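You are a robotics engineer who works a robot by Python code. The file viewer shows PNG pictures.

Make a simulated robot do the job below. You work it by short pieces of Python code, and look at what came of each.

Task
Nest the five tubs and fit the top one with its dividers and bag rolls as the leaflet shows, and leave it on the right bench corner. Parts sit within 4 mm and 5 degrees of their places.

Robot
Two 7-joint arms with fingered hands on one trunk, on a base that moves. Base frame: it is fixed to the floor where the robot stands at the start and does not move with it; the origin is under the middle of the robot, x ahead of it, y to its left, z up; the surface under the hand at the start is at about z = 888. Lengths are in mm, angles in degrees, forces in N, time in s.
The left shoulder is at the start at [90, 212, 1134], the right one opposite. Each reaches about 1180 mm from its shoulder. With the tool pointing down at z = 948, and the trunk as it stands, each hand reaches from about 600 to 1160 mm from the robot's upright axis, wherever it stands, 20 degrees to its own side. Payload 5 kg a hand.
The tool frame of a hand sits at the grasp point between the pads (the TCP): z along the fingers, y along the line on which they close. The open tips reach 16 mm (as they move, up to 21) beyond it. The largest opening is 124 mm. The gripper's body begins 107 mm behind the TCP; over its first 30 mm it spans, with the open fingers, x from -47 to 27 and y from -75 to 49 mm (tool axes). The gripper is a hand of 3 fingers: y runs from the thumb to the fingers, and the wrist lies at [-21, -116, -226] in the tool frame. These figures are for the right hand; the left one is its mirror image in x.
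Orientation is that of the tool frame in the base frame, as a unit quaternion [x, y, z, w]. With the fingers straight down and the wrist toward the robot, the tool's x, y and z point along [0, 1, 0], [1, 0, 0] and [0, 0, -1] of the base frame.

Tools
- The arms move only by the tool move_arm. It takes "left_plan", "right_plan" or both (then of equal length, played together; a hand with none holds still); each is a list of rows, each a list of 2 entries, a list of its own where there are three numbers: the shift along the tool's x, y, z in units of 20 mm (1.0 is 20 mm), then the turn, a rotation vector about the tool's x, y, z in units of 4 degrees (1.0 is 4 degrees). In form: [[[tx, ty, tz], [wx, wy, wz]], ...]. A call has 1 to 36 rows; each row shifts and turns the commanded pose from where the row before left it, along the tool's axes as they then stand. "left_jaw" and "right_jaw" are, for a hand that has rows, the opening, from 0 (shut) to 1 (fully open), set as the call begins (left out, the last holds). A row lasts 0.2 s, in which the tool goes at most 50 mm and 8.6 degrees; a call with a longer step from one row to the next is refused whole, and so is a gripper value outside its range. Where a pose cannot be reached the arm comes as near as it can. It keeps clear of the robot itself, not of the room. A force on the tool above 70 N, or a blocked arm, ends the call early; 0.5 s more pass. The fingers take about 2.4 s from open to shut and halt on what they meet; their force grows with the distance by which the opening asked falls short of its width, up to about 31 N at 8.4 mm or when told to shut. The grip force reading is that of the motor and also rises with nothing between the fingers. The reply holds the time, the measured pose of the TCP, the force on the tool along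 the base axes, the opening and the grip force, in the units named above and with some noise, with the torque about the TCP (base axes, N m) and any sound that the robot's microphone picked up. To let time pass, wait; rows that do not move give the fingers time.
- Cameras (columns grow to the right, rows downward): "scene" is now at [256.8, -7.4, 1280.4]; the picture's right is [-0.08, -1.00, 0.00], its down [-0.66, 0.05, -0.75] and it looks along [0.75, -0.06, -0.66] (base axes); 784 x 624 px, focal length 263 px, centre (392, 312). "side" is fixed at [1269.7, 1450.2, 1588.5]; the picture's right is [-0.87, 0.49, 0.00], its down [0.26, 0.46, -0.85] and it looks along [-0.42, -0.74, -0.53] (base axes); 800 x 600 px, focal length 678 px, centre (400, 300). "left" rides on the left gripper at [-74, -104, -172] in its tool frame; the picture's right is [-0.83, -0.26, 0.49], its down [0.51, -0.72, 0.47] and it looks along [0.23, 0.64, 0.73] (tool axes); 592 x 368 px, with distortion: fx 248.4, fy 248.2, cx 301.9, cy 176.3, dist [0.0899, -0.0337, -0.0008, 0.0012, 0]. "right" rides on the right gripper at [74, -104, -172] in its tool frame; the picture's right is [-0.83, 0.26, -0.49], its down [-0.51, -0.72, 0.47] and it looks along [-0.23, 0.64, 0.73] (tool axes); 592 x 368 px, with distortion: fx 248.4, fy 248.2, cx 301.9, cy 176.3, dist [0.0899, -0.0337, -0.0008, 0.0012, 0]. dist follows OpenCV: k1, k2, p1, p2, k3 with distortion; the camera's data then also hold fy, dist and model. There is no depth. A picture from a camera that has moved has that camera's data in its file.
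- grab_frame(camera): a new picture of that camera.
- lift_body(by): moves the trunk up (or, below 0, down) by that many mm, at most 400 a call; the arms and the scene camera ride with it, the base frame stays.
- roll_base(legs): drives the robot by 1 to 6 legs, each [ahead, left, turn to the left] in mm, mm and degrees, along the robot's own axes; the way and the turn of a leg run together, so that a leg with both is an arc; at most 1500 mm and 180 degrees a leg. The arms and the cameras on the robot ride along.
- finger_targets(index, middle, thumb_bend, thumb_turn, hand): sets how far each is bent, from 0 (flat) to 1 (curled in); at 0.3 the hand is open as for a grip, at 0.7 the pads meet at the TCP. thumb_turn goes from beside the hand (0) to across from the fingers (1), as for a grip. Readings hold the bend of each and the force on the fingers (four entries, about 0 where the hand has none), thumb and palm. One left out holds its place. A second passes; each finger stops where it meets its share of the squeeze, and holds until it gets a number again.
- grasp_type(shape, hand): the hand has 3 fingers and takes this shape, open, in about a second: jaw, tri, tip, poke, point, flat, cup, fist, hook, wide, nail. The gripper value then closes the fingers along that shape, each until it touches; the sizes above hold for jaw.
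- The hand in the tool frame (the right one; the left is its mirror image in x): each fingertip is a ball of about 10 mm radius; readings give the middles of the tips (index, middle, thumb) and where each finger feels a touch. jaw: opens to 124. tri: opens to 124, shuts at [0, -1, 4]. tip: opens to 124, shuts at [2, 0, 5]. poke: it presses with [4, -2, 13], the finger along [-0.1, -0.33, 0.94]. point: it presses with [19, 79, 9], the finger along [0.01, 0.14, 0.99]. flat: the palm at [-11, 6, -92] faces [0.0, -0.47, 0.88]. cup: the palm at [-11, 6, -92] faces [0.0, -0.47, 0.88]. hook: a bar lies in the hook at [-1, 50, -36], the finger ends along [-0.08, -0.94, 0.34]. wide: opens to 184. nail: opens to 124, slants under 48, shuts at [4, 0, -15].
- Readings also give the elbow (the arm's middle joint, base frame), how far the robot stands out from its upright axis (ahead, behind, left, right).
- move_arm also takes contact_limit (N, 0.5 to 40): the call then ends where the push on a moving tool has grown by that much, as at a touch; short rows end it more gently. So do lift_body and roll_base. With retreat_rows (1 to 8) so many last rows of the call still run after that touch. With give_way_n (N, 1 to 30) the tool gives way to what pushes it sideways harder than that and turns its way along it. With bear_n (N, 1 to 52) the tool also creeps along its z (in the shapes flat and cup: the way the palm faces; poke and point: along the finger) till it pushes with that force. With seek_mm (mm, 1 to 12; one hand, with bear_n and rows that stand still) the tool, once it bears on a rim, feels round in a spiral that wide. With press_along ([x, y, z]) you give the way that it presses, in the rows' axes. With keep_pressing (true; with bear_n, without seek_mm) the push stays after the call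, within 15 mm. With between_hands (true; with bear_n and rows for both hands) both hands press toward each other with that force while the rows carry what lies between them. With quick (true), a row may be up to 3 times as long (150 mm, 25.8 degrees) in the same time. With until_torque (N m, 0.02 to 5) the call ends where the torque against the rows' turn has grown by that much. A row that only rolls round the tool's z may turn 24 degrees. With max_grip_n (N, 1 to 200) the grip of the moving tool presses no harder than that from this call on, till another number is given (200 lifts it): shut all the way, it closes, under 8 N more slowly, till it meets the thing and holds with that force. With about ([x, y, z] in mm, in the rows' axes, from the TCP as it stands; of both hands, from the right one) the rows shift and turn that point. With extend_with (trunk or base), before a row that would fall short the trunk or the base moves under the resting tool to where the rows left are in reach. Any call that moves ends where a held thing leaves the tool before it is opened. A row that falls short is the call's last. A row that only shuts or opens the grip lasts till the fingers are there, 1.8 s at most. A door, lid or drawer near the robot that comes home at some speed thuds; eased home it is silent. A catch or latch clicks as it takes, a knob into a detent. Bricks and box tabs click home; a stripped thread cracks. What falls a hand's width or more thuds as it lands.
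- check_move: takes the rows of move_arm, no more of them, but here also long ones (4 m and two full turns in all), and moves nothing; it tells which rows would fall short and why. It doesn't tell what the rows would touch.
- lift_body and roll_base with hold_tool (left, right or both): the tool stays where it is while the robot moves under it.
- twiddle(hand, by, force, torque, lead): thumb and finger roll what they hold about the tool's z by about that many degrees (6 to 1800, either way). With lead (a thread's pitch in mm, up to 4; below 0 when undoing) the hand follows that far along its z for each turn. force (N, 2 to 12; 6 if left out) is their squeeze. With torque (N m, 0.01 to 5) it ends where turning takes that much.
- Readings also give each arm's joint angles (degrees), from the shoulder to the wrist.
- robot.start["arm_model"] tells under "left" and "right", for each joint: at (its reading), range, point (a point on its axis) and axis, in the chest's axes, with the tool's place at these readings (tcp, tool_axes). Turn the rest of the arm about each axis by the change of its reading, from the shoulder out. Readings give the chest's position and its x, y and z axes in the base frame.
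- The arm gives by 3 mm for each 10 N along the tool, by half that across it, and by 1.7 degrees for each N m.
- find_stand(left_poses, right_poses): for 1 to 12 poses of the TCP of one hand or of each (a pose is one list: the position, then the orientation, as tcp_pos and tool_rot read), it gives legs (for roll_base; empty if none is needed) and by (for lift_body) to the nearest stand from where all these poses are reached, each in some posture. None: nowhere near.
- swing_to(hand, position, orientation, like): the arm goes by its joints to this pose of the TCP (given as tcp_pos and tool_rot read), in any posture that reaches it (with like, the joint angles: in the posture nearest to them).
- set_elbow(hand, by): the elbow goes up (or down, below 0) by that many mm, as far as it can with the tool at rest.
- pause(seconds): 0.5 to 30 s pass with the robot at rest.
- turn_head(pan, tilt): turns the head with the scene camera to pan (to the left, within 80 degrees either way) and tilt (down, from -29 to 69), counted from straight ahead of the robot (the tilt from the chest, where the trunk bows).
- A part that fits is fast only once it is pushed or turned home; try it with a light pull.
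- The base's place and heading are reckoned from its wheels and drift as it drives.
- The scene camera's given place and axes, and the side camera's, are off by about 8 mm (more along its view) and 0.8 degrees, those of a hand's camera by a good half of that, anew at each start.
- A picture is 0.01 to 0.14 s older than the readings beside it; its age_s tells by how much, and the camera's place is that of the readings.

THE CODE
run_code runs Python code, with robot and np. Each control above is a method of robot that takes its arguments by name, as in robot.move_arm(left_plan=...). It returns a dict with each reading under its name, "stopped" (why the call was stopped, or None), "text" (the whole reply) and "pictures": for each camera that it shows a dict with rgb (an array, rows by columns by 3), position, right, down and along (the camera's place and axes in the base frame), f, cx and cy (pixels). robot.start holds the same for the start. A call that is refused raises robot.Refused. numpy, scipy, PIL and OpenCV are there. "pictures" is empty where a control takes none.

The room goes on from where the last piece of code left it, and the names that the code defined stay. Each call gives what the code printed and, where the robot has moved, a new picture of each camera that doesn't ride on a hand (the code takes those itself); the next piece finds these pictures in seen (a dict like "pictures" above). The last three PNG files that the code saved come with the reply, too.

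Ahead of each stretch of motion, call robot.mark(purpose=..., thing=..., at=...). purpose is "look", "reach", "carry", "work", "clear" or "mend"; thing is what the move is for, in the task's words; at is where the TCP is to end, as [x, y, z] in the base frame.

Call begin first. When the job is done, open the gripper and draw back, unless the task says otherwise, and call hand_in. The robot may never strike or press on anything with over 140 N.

Request:
begin()

```text
The code runs in /workdir/runs/start0.
clock: 0.0
left_tcp_pos: [439.5, 592.4, 1144.9]
left_tool_rot: [0.707, 0.707, 0.0, 0.0]
left_wrist_force: [-0.1, -0.7, -0.6]
left_moment: [-0.01, -0.03, 0.0]
left_grip_width: 123.7
left_grip_force: 0.1
left_shape: jaw
left_bend: [0.3, 0.3, 0.3, 0.97]
left_finger forces: [0.0, 0.0, 0.0, 0.0, 0.0, 0.0]
left_fingertips: [[-8.6, 71.9, 4.4], [15.6, 70.9, 4.9], [0.5, -71.6, 2.0]]
left_joint angles: [19.2, 71.1, 67.5, 120.3, 86.9, -108.2, 13.3]
left_elbow: [72.0, 676.1, 1009.1]
right_tcp_pos: [693.5, 5.2, 1179.1]
right_tool_rot: [0.707, 0.707, 0.0, 0.0]
right_wrist_force: [1.0, -0.3, -0.5]
right_moment: [0.0, -0.02, 0.0]
right_grip_width: 123.6
right_grip_force: 0.0
right_shape: jaw
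right_bend: [0.3, 0.3, 0.3, 0.97]
right_finger forces: [0.1, 0.0, 0.0, 0.1, 0.0, 0.1]
right_fingertips: [[9.1, 71.0, 3.4], [-16.3, 71.8, 5.8], [0.5, -72.1, 2.6]]
right_joint angles: [124.4, 24.4, -55.0, 109.3, 62.1, -115.2, 68.3]
right_elbow: [538.5, -382.9, 1159.7]
trunk travel left (down, up): [-325.0, 238.0]
robot x, y, heading: [-1.3, -0.1, -0.1]
stands out: [789.0, 289.0, 750.0, 471.0]
chest position: [73.2, -0.1, 1145.7]
chest axes: [[0.8311, 0.0, -0.5561], [0.0, 1.0, 0.0], [0.5561, 0.0, 0.8311]]
head pan, tilt: [-4.6, 41.3]
at 0 s; pictures: scene, side
```

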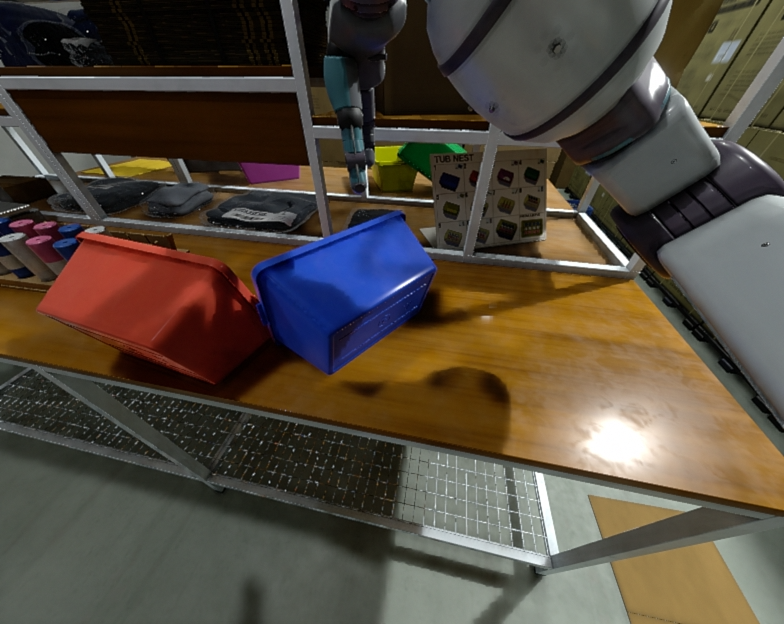

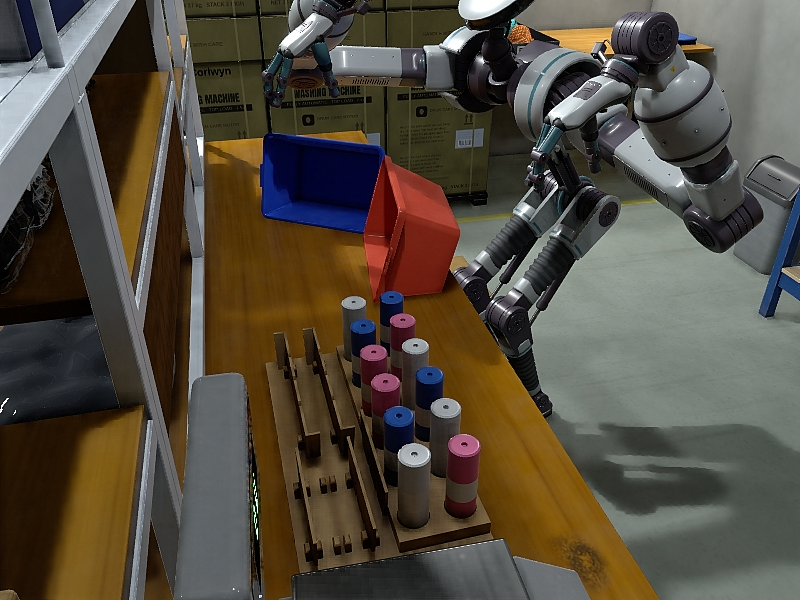

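```python
import numpy as np, cv2
from PIL import Image
print(robot.start.keys())
P=robot.start['pictures']
for k,v in P.items():
    print(k,{kk:(vv if kk!='rgb' else vv.shape) for kk,vv in v.items()})
print(robot.start['arm_model'])
def save(rgb,name,box=None,scale=1):
    im=Image.fromarray(rgb)
    if box: im=im.crop(box)
    if scale!=1: im=im.resize((int(im.width*scale),int(im.height*scale)),Image.BICUBIC)
    im.save(name)
save(P['scene']['rgb'],'a.png',(340,120,580,280),5)
r=robot.grab_frame(camera='right'); l=robot.grab_frame(camera='left')
print(r.keys())
print(r['text'])
save(r['pictures']['right']['rgb'],'b.png',None,2)
save(l['pictures']['left']['rgb'],'c.png',None,2)
```

```text
dict_keys(['stopped', 'text', 'clock', 'left_tcp_pos', 'left_tool_rot', 'left_wrist_force', 'left_moment', 'left_grip_width', 'left_grip_force', 'left_shape', 'left_bend', 'left_finger forces', 'left_fingertips', 'left_joint angles', 'left_elbow', 'right_tcp_pos', 'right_tool_rot', 'right_wrist_force', 'right_moment', 'right_grip_width', 'right_grip_force', 'right_shape', 'right_bend', 'right_finger forces', 'right_fingertips', 'right_joint angles', 'right_elbow', 'trunk travel left (down, up)', 'robot x, y, heading', 'stands out', 'chest position', 'chest axes', 'head pan, tilt', 'pictures', 'arm_model'])
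scene {'position': array([ 256.8,   -7.4, 1280.4]), 'right': array([-0.0807, -0.9967,  0.    ]), 'down': array([-0.6576,  0.0533, -0.7515]), 'along': array([ 0.749 , -0.0607, -0.6598]), 'f': 262.7, 'cx': 392.0, 'cy': 312.0, 'age_s': 0.024, 'rgb': (624, 784, 3)}
right {'position': array([ 590.5,   80. , 1351.7]), 'right': array([ 0.2628, -0.8304,  0.4912]), 'down': array([-0.7228, -0.5068, -0.4699]), 'along': array([ 0.6391, -0.2315, -0.7334]), 'f': 248.4, 'cx': 301.9, 'cy': 176.3, 'fy': 248.2, 'dist': array([ 0.0899, -0.0337, -0.0008,  0.0012,  0.    ]), 'model': 'radial', 'age_s': 0.014, 'rgb': (368, 592, 3)}
left {'position': array([ 334.4,  517.6, 1318.2]), 'right': array([-0.2619, -0.8295, -0.4932]), 'down': array([-0.7214,  0.5078, -0.4709]), 'along': array([ 0.6412,  0.2325, -0.7313]), 'f': 248.4, 'cx': 301.9, 'cy': 176.3, 'fy': 248.2, 'dist': array([ 0.0899, -0.0337, -0.0008,  0.0012,  0.    ]), 'model': 'radial', 'age_s': 0.028, 'rgb': (368, 592, 3)}
side {'position': array([1269.7, 1450.2, 1588.5]), 'right': array([-0.8708,  0.4917,  0.    ]), 'down': array([ 0.2581,  0.4572, -0.8511]), 'along': array([-0.4185, -0.7411, -0.525 ]), 'f': 678.4, 'cx': 400.0, 'cy': 300.0, 'age_s': 0.018, 'rgb': (600, 800, 3)}
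{'left': {'at': [19.25, 71.07, 67.47, 120.26, 86.93, -108.18, 13.25], 'range': [[-66.0, 170.0], [-23.0, 147.0], [-147.0, 147.0], [2.0, 144.0], [-164.0, 164.0], [-115.0, 115.0], [-172.0, 172.0]], 'point': [[20.0, 127.9, 0.0], [20.0, 211.7, 0.0], [35.3, 347.5, -44.0], [73.8, 675.0, -112.4], [79.8, 679.0, 33.2], [82.7, 613.6, 326.3], [134.7, 613.6, 308.2]], 'axis': [[0.0, -1.0, 0.0], [0.9441, 0.0, 0.3297], [-0.107, -0.9459, 0.3063], [0.9915, -0.1243, -0.0376], [-0.0097, 0.2178, -0.976], [-0.0761, -0.9733, -0.2164], [-0.9442, 0.0006, 0.3293]], 'slides': [False, False, False, False, False, False, False], 'tcp': [304.3, 592.1, 203.2], 'tool_axes': [[0.0007, 1.0, 0.0], [0.8312, -0.0005, 0.5559], [0.5559, -0.0004, -0.8312]]}, 'right': {'at': [124.38, 24.37, -55.03, 109.32, 62.09, -115.17, 68.31], 'range': [[-66.0, 170.0], [-23.0, 147.0], [-147.0, 147.0], [2.0, 144.0], [-164.0, 164.0], [-115.0, 115.0], [-172.0, 172.0]], 'point': [[20.0, -128.0, 0.0], [20.0, -211.7, 0.0], [127.9, -271.0, 73.8], [378.0, -382.3, 269.9], [361.9, -268.6, 359.7], [274.5, -16.1, 496.8], [326.5, -16.1, 478.7]], 'axis': [[0.0, -1.0, 0.0], [0.5647, 0.0, -0.8253], [0.7518, -0.4126, 0.5144], [-0.6579, -0.5221, 0.5427], [-0.2908, 0.8409, 0.4564], [0.3059, -0.3702, 0.8771], [0.9442, -0.0004, -0.3294]], 'slides': [False, False, False, False, False, False, False], 'tcp': [496.2, 5.2, 373.7], 'tool_axes': [[0.0006, 1.0, 0.0006], [0.8313, -0.0008, 0.5558], [0.5558, 0.0001, -0.8313]]}}
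dict_keys(['stopped', 'text', 'taken', 'pictures'])
taken
at 0 s; pictures: a.png, b.png, c.png
```

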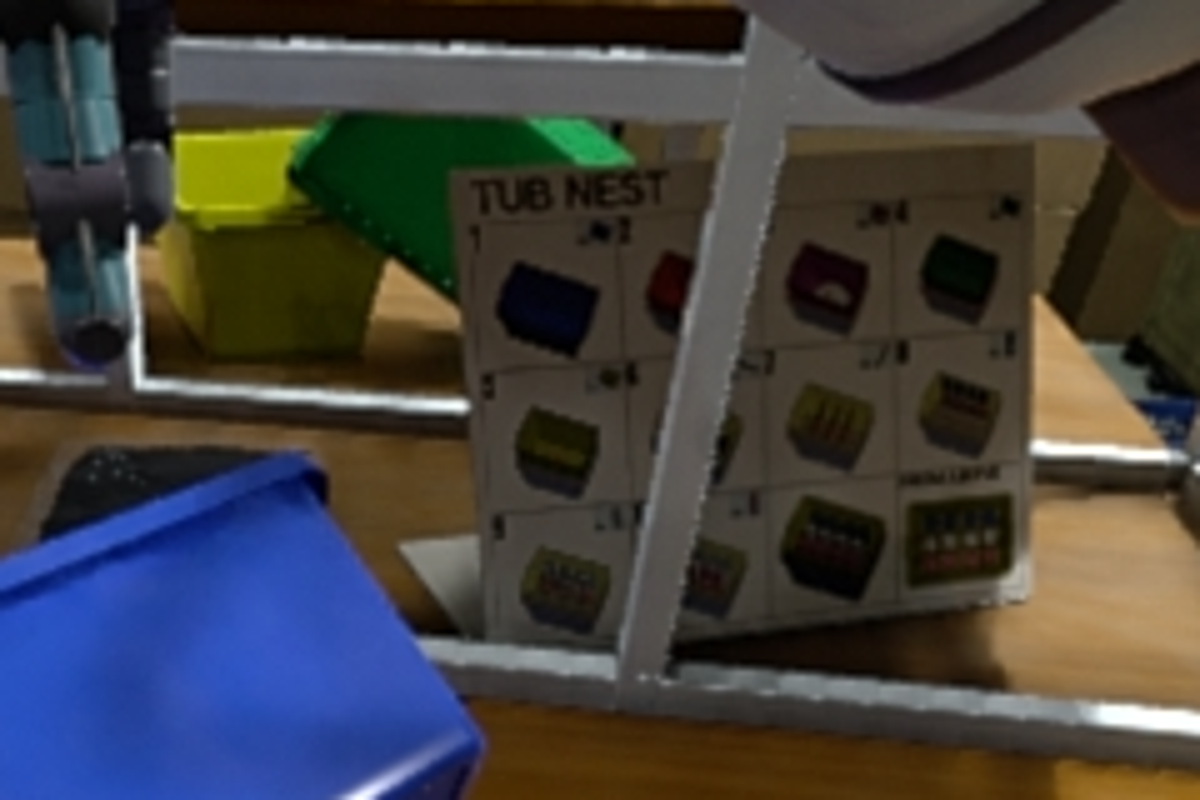

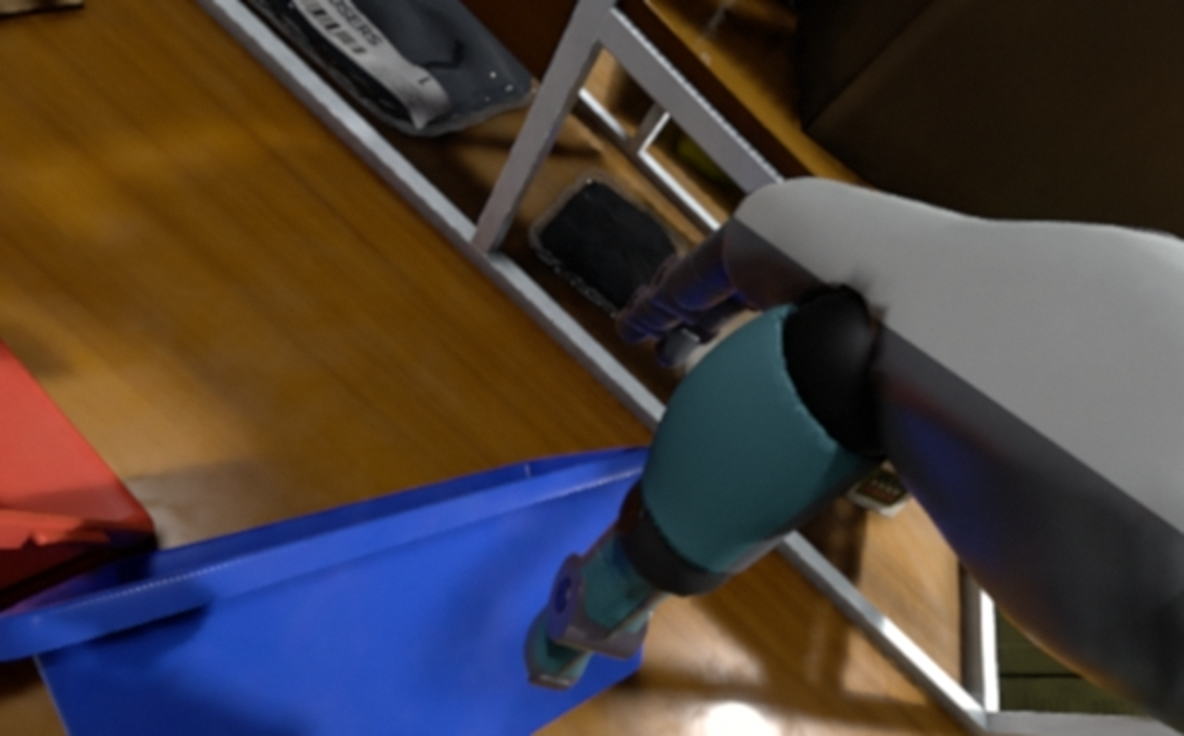

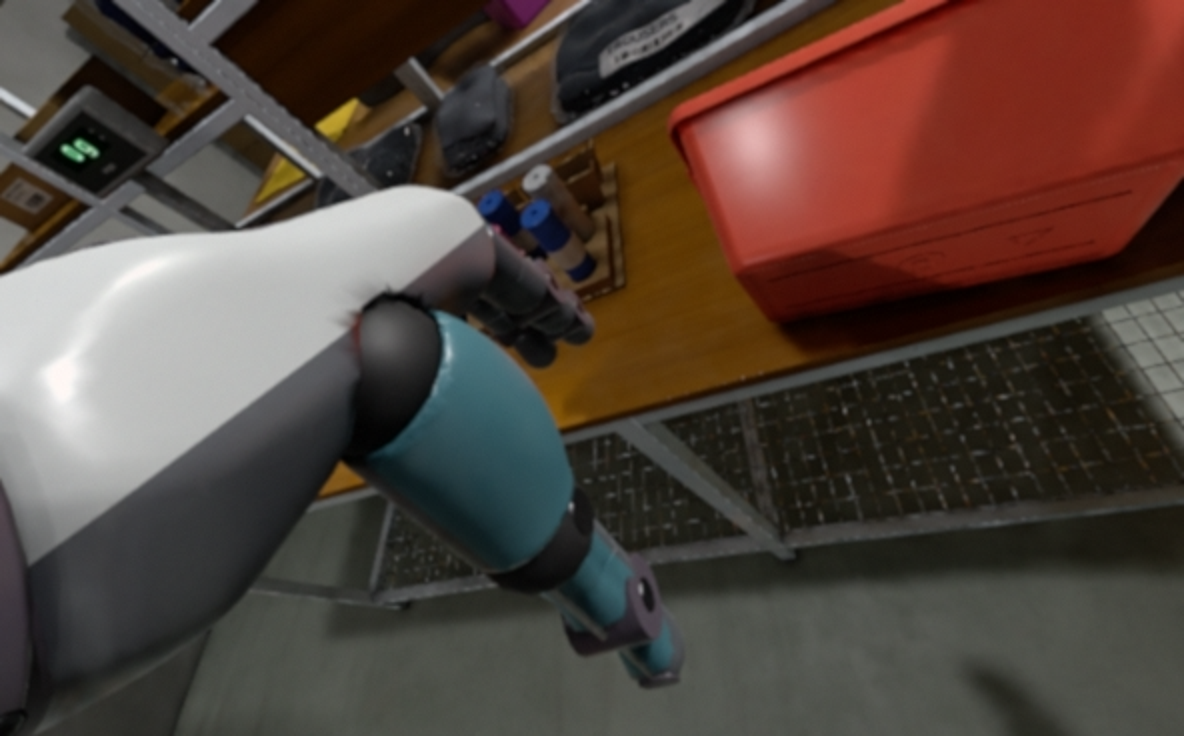

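```python
from scipy.spatial.transform import Rotation as Rot
np.set_printoptions(precision=1,suppress=True,linewidth=160)
def Kmat(c): return np.array([[c['f'],0,c['cx']],[0,c.get('fy',c['f']),c['cy']],[0,0,1.]])
def Rcam(c): return np.array([c['right'],c['down'],c['along']]).T
def ray(c,u,v):
    if 'dist' in c and c['dist'] is not None:
        p=cv2.undistortPoints(np.array([[[u,v]]],float),Kmat(c),np.array(c['dist'],float))[0,0]
    else: p=[(u-c['cx'])/c['f'],(v-c['cy'])/c['f']]
    d=Rcam(c)@np.array([p[0],p[1],1.]); return d/np.linalg.norm(d)
def onz(c,u,v,z=888.):
    d=ray(c,u,v); o=np.array(c['position'],float); return o+d*(z-o[2])/d[2]
def proj(c,X):
    X=np.atleast_2d(np.array(X,float)); q=(X-c['position'])@Rcam(c)
    if 'dist' in c and c['dist'] is not None:
        return cv2.projectPoints(q,np.zeros(3),np.zeros(3),Kmat(c),np.array(c['dist'],float))[0][:,0]
    return np.c_[q[:,0]/q[:,2]*c['f']+c['cx'],q[:,1]/q[:,2]*c['f']+c['cy']]
def tri(*obs):
    A=np.zeros((3,3));b=np.zeros(3)
    for c,u,v in obs:
        d=ray(c,u,v);M=np.eye(3)-np.outer(d,d);A+=M;b+=M@c['position']
    X=np.linalg.solve(A,b)
    return X,[np.round(proj(c,X)[0]-[u,v],1) for c,u,v in obs]
def zoom(c,name,box=None,scale=3,grid=True,gamma=1.0,step=None):
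    rgb=c['rgb'] if isinstance(c,dict) else c
    if box is None: box=(0,0,rgb.shape[1],rgb.shape[0])
    x0,y0,x1,y1=box
    im=rgb[y0:y1,x0:x1].astype(np.float32)/255
    im=(im**gamma*255).astype(np.uint8)
    im=cv2.resize(im,None,fx=scale,fy=scale,interpolation=cv2.INTER_CUBIC)
    if grid:
        st=step or (10 if (x1-x0)<=160 else 20 if (x1-x0)<=400 else 50)
        for x in range((x0//st+1)*st,x1,st):
            X=int((x-x0+.5)*scale); cv2.line(im,(X,0),(X,8),(255,255,0),1); cv2.putText(im,str(x),(X-12,20),0,.38,(255,255,0),1)
        for y in range((y0//st+1)*st,y1,st):
            Y=int((y-y0+.5)*scale); cv2.line(im,(0,Y),(8,Y),(255,255,0),1); cv2.putText(im,str(y),(10,Y+4),0,.38,(255,255,0),1)
    if name: Image.fromarray(im).save(name)
    return im
S0=P['scene'];D0=P['side']
for p in [(0,358),(400,437),(783,512),(632,277),(700,385),(434,257),(100,222)]:
    print(p,onz(S0,*p))
for p in [(362,131),(205,142),(650,598),(458,265),(205,370)]:
    print('side',p,onz(D0,*p))
zoom(S0,'a.png',(20,190,460,400),3)
zoom(D0,'b.png',(230,110,490,320),5)
zoom(D0,'c.png',(240,270,520,590),4)
```

```text
(0, 358) [630.8 704.6 888. ]
(400, 437) [424.1 -32.7 888. ]
(783, 512) [ 297.6 -486.3  888. ]
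(632, 277) [ 791.7 -693.4  888. ]
(700, 385) [ 469.9 -556.   888. ]
(434, 257) [ 939.2 -188.   888. ]
(100, 222) [1294.5  996.1  888. ]
side (362, 131) [ 298.3 -525.1  888. ]
side (205, 142) [ 780.3 -669.7  888. ]
side (650, 598) [ 781.8 1170.4  888. ]
side (458, 265) [532.5 398.  888. ]
side (205, 370) [1107.9  495.4  888. ]
at 0 s; pictures: a.png, b.png, c.png
```

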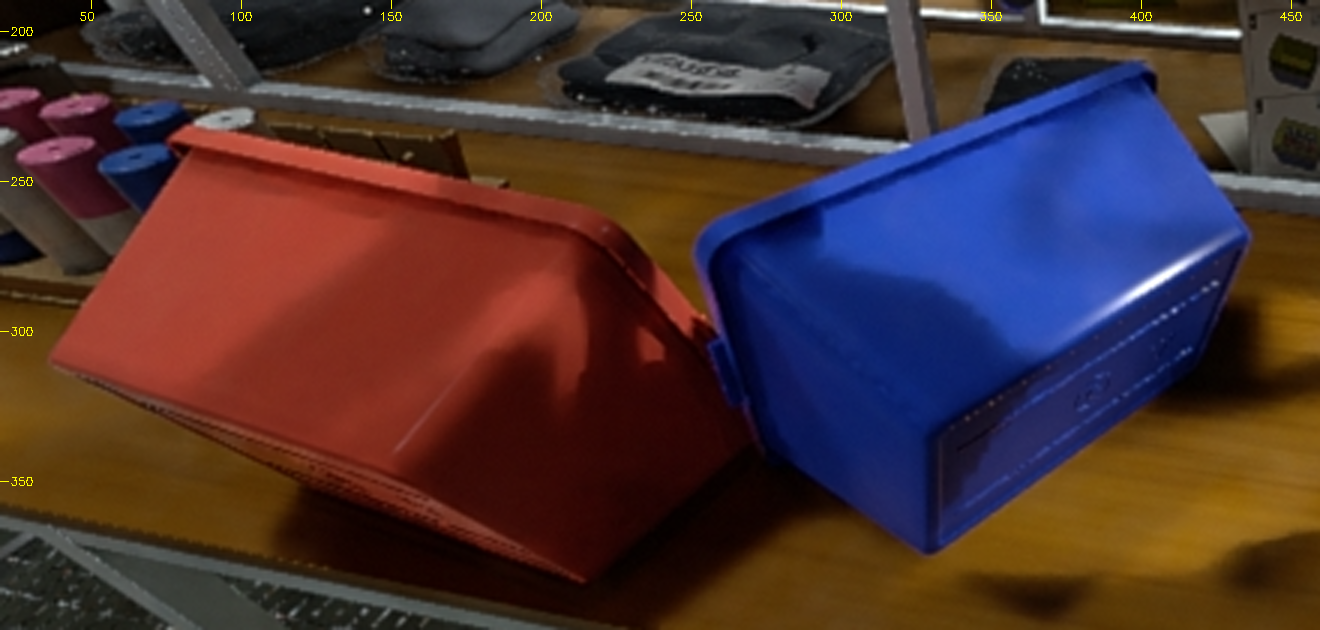

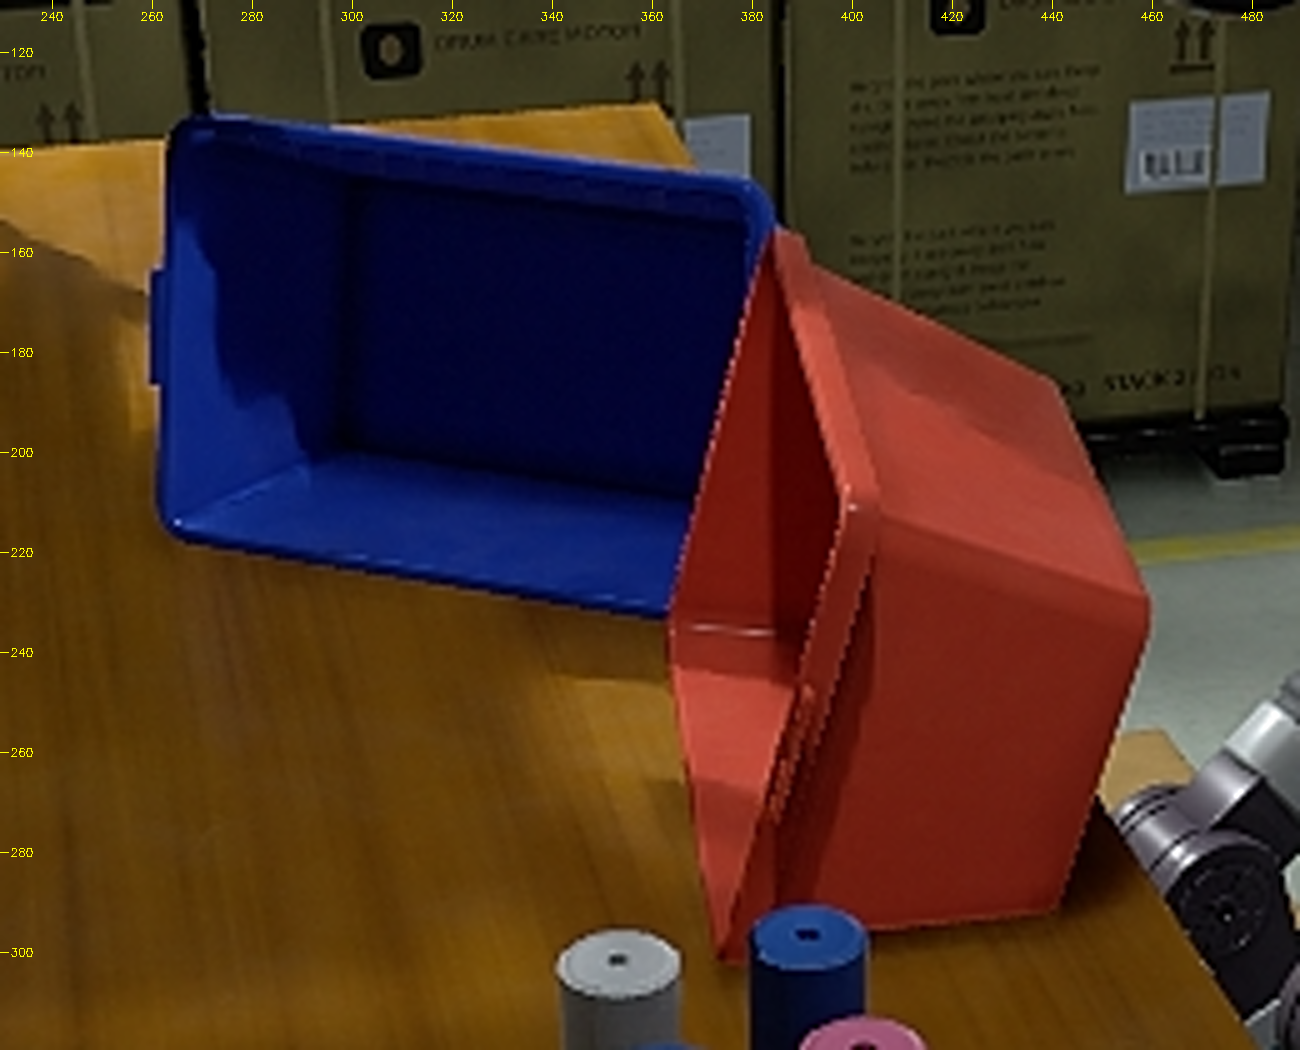

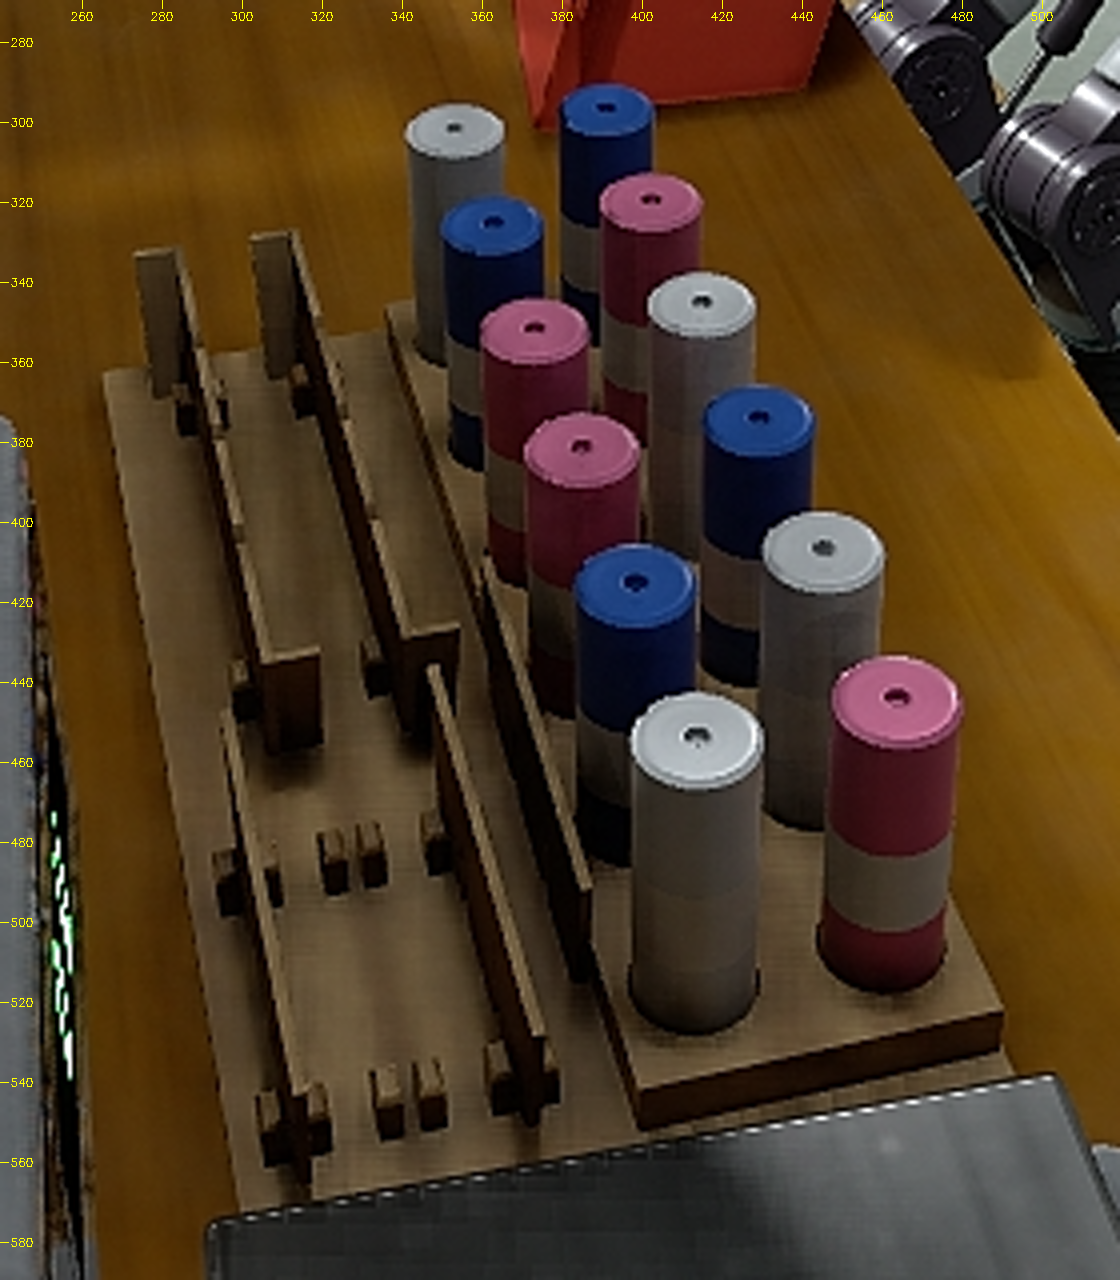

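```python
import pickle, os
print(os.cpu_count())
LOG={}
def grab(cam,n=4,key=None):
    fr=[robot.grab_frame(camera=cam)['pictures'][cam] for i in range(n)]
    c=dict(fr[-1]); c['rgb']=np.clip(np.mean([f['rgb'].astype(np.float32) for f in fr],0)+.5,0,255).astype(np.uint8)
    for k in ('position','right','down','along'): c[k]=np.mean([f[k] for f in fr],0)
    c['cam']=cam; c['state']={k:v for k,v in ST.items() if k not in('pictures','text','arm_model')}
    if key: LOG[key]=c
    return c
ST=dict(robot.start)
def upd(r,show=False):
    global ST
    ST={**ST,**r}
    if show: print(r['text'])
    elif r.get('stopped'): print('STOPPED',r['stopped'])
    return r
S0=grab('scene',8,'S0');D0=grab('side',8,'D0');R0=grab('right',6,'R0');L0=grab('left',6,'L0')
print(S0['position'],S0['along'].round(4).tolist(),D0['position'])
robot.mark(purpose='look',thing='dividers and bag rolls',at=ST['left_tcp_pos'])
r=upd(robot.turn_head(pan=45,tilt=30),True)
S1=grab('scene',8,'S1')
zoom(S1,'a.png',(200,180,520,400),4,gamma=.7)
zoom(S0,'b.png',(420,135,560,260),9,gamma=.6)
```

```text
2
[ 256.8   -7.4 1280.4] [0.749, -0.0607, -0.6598] [1269.7 1450.2 1588.5]
clock: 1.6
left_tcp_pos: [439.5, 592.4, 1144.9]
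left_tool_rot: [0.707, 0.707, 0.0, 0.0]
left_wrist_force: [0.6, -0.6, 0.3]
left_moment: [0.0, 0.01, -0.01]
left_grip_width: 123.7
left_grip_force: 0.1
left_shape: jaw
left_bend: [0.3, 0.3, 0.3, 0.97]
left_finger forces: [0.0, 0.0, 0.1, 0.0, 0.1, 0.0]
left_fingertips: [[-8.6, 71.9, 4.4], [15.6, 70.9, 4.9], [0.5, -71.6, 2.0]]
left_joint angles: [19.3, 71.1, 67.5, 120.3, 86.9, -108.2, 13.3]
left_elbow: [72.0, 676.1, 1009.1]
right_tcp_pos: [693.5, 5.2, 1179.1]
right_tool_rot: [0.707, 0.707, 0.0, 0.0]
right_wrist_force: [0.4, -0.4, 0.6]
right_moment: [-0.02, -0.04, 0.0]
right_grip_width: 123.7
right_grip_force: 0.0
right_shape: jaw
right_bend: [0.3, 0.3, 0.3, 0.97]
right_finger forces: [0.0, 0.1, 0.1, 0.0, 0.0, 0.1]
right_fingertips: [[9.1, 71.0, 3.4], [-16.3, 71.8, 5.8], [0.5, -72.1, 2.6]]
right_joint angles: [124.4, 24.4, -55.0, 109.3, 62.1, -115.2, 68.3]
right_elbow: [538.5, -382.9, 1159.7]
trunk travel left (down, up): [-325.0, 238.0]
robot x, y, heading: [-1.3, -0.1, -0.1]
stands out: [789.0, 289.0, 750.0, 471.0]
chest position: [73.2, -0.1, 1145.7]
chest axes: [[0.8311, 0.0, -0.5561], [0.0, 1.0, 0.0], [0.5561, 0.0, 0.8311]]
head pan, tilt: [45.0, 30.0]
at 2 s; pictures: scene, side, a.png, b.png
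```

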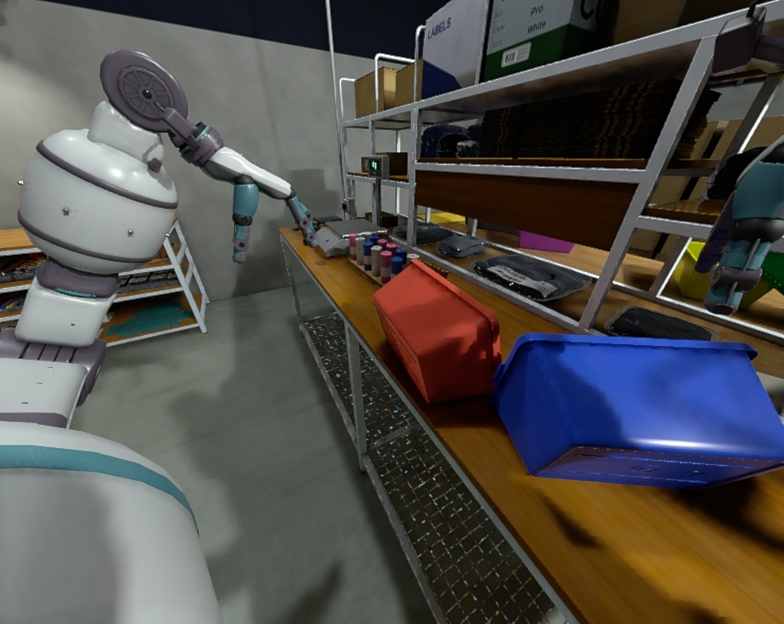

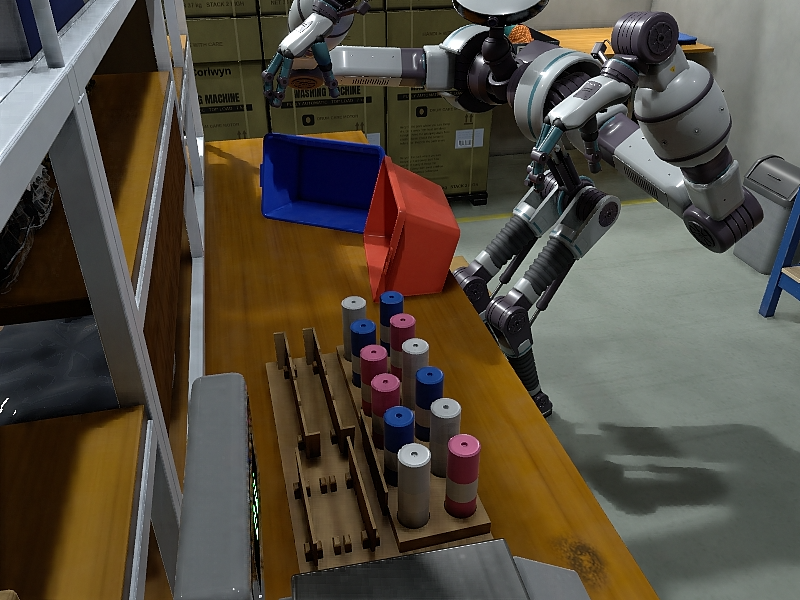

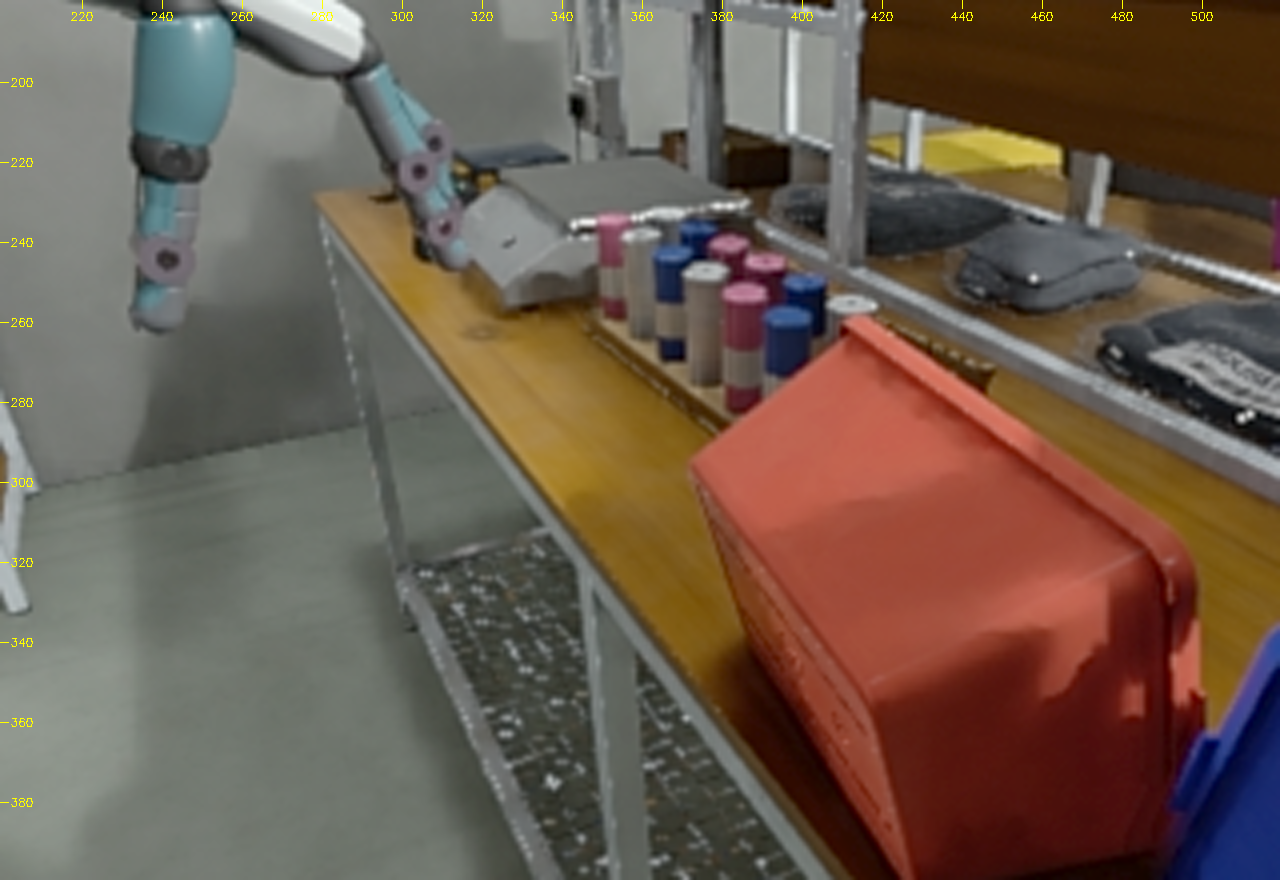

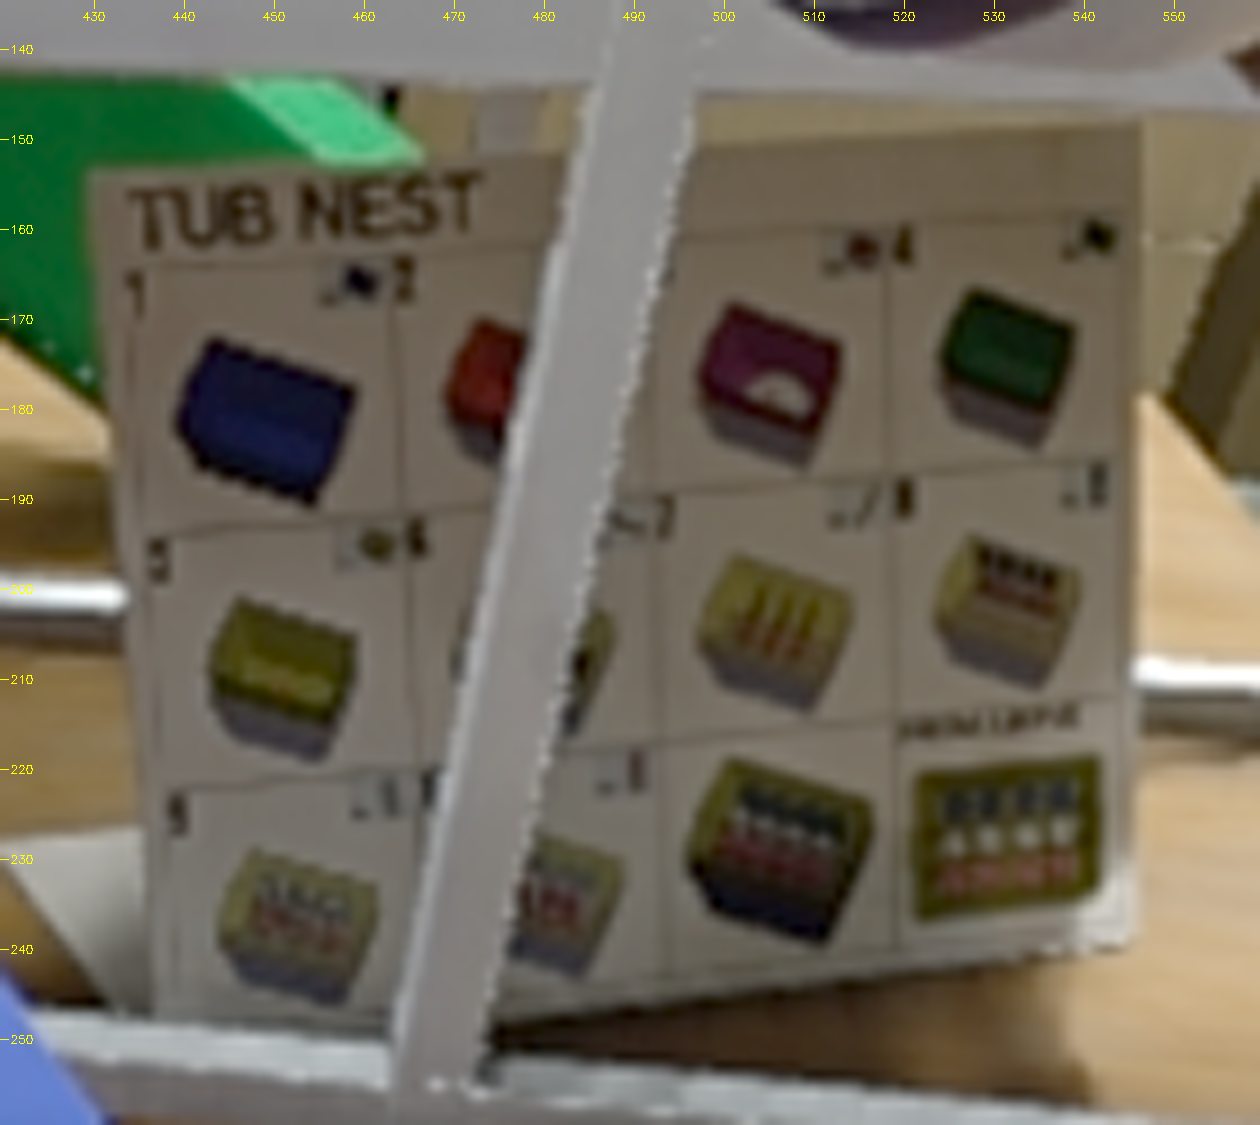

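```python
robot.mark(purpose='look',thing='right bench corner',at=ST['right_tcp_pos'])
r=upd(robot.turn_head(pan=-55,tilt=45))
S2=grab('scene',8,'S2')
zoom(S2,'a.png',None,1.7,gamma=.7)
```

```text
at 4 s; pictures: scene, side, a.png
```

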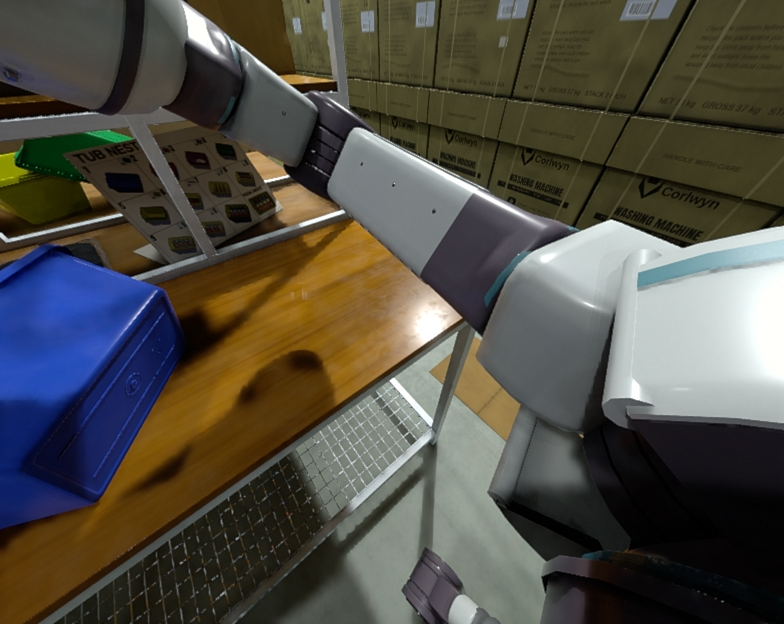

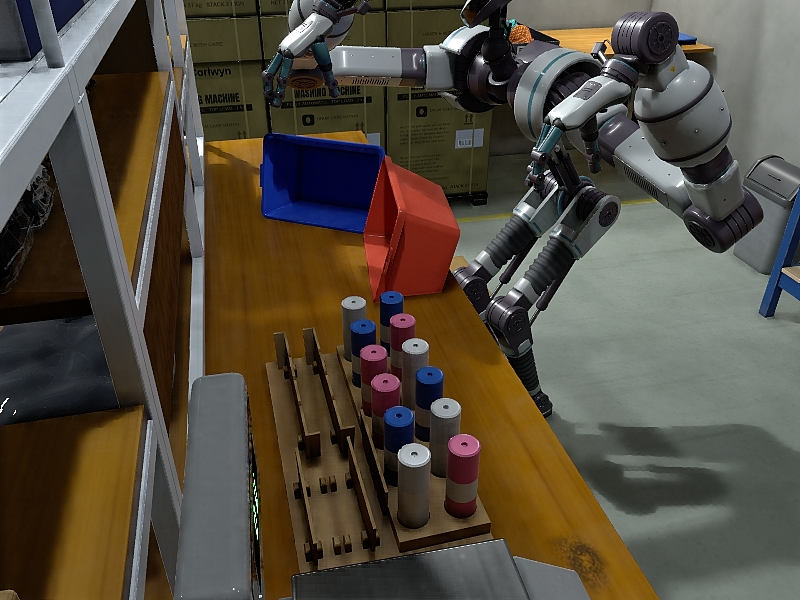

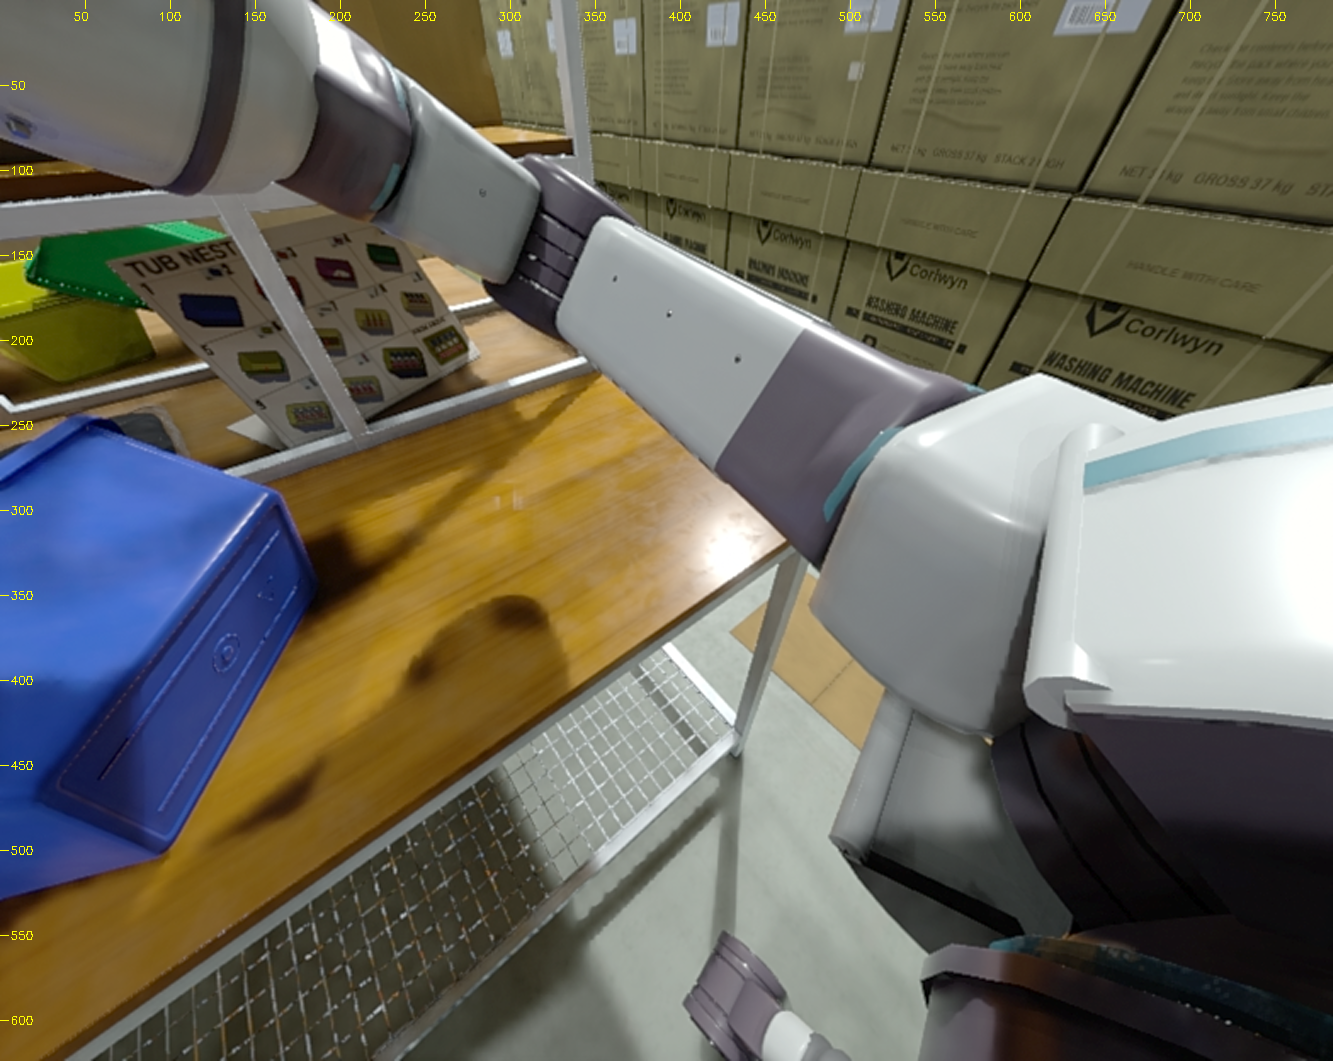

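```python
for p in [(488,205),(440,204),(387,208)]: print('pallet',onz(D0,*p,z=0))
print('leg',onz(S2,434,446,0),onz(S0,541,574,0))
for p in [(466,322),(40,622),(355,220)]: print(onz(S2,*p))
a=zoom(S0,None,(0,200,110,290),6,gamma=.7); b=zoom(S1,None,(335,220,445,310),6,gamma=.7)
Image.fromarray(np.hstack([a,b])).save('a.png')
zoom(L0,'b.png',(220,60,340,170),8,gamma=.7)
zoom(D0,'c.png',(240,0,640,220),3,gamma=.8)
```

```text
pallet [ -952.1 -1451.7     0. ]
pallet [ -718.5 -1599.9     0. ]
pallet [ -424.4 -1701.1     0. ]
leg [ 297.6 -519.7    0. ] [ 299.8 -527.9    0. ]
[ 300.8 -450.4  888. ]
[472.4 147.1 888. ]
[ 774.5 -660.2  888. ]
at 4 s; pictures: a.png, b.png, c.png
```

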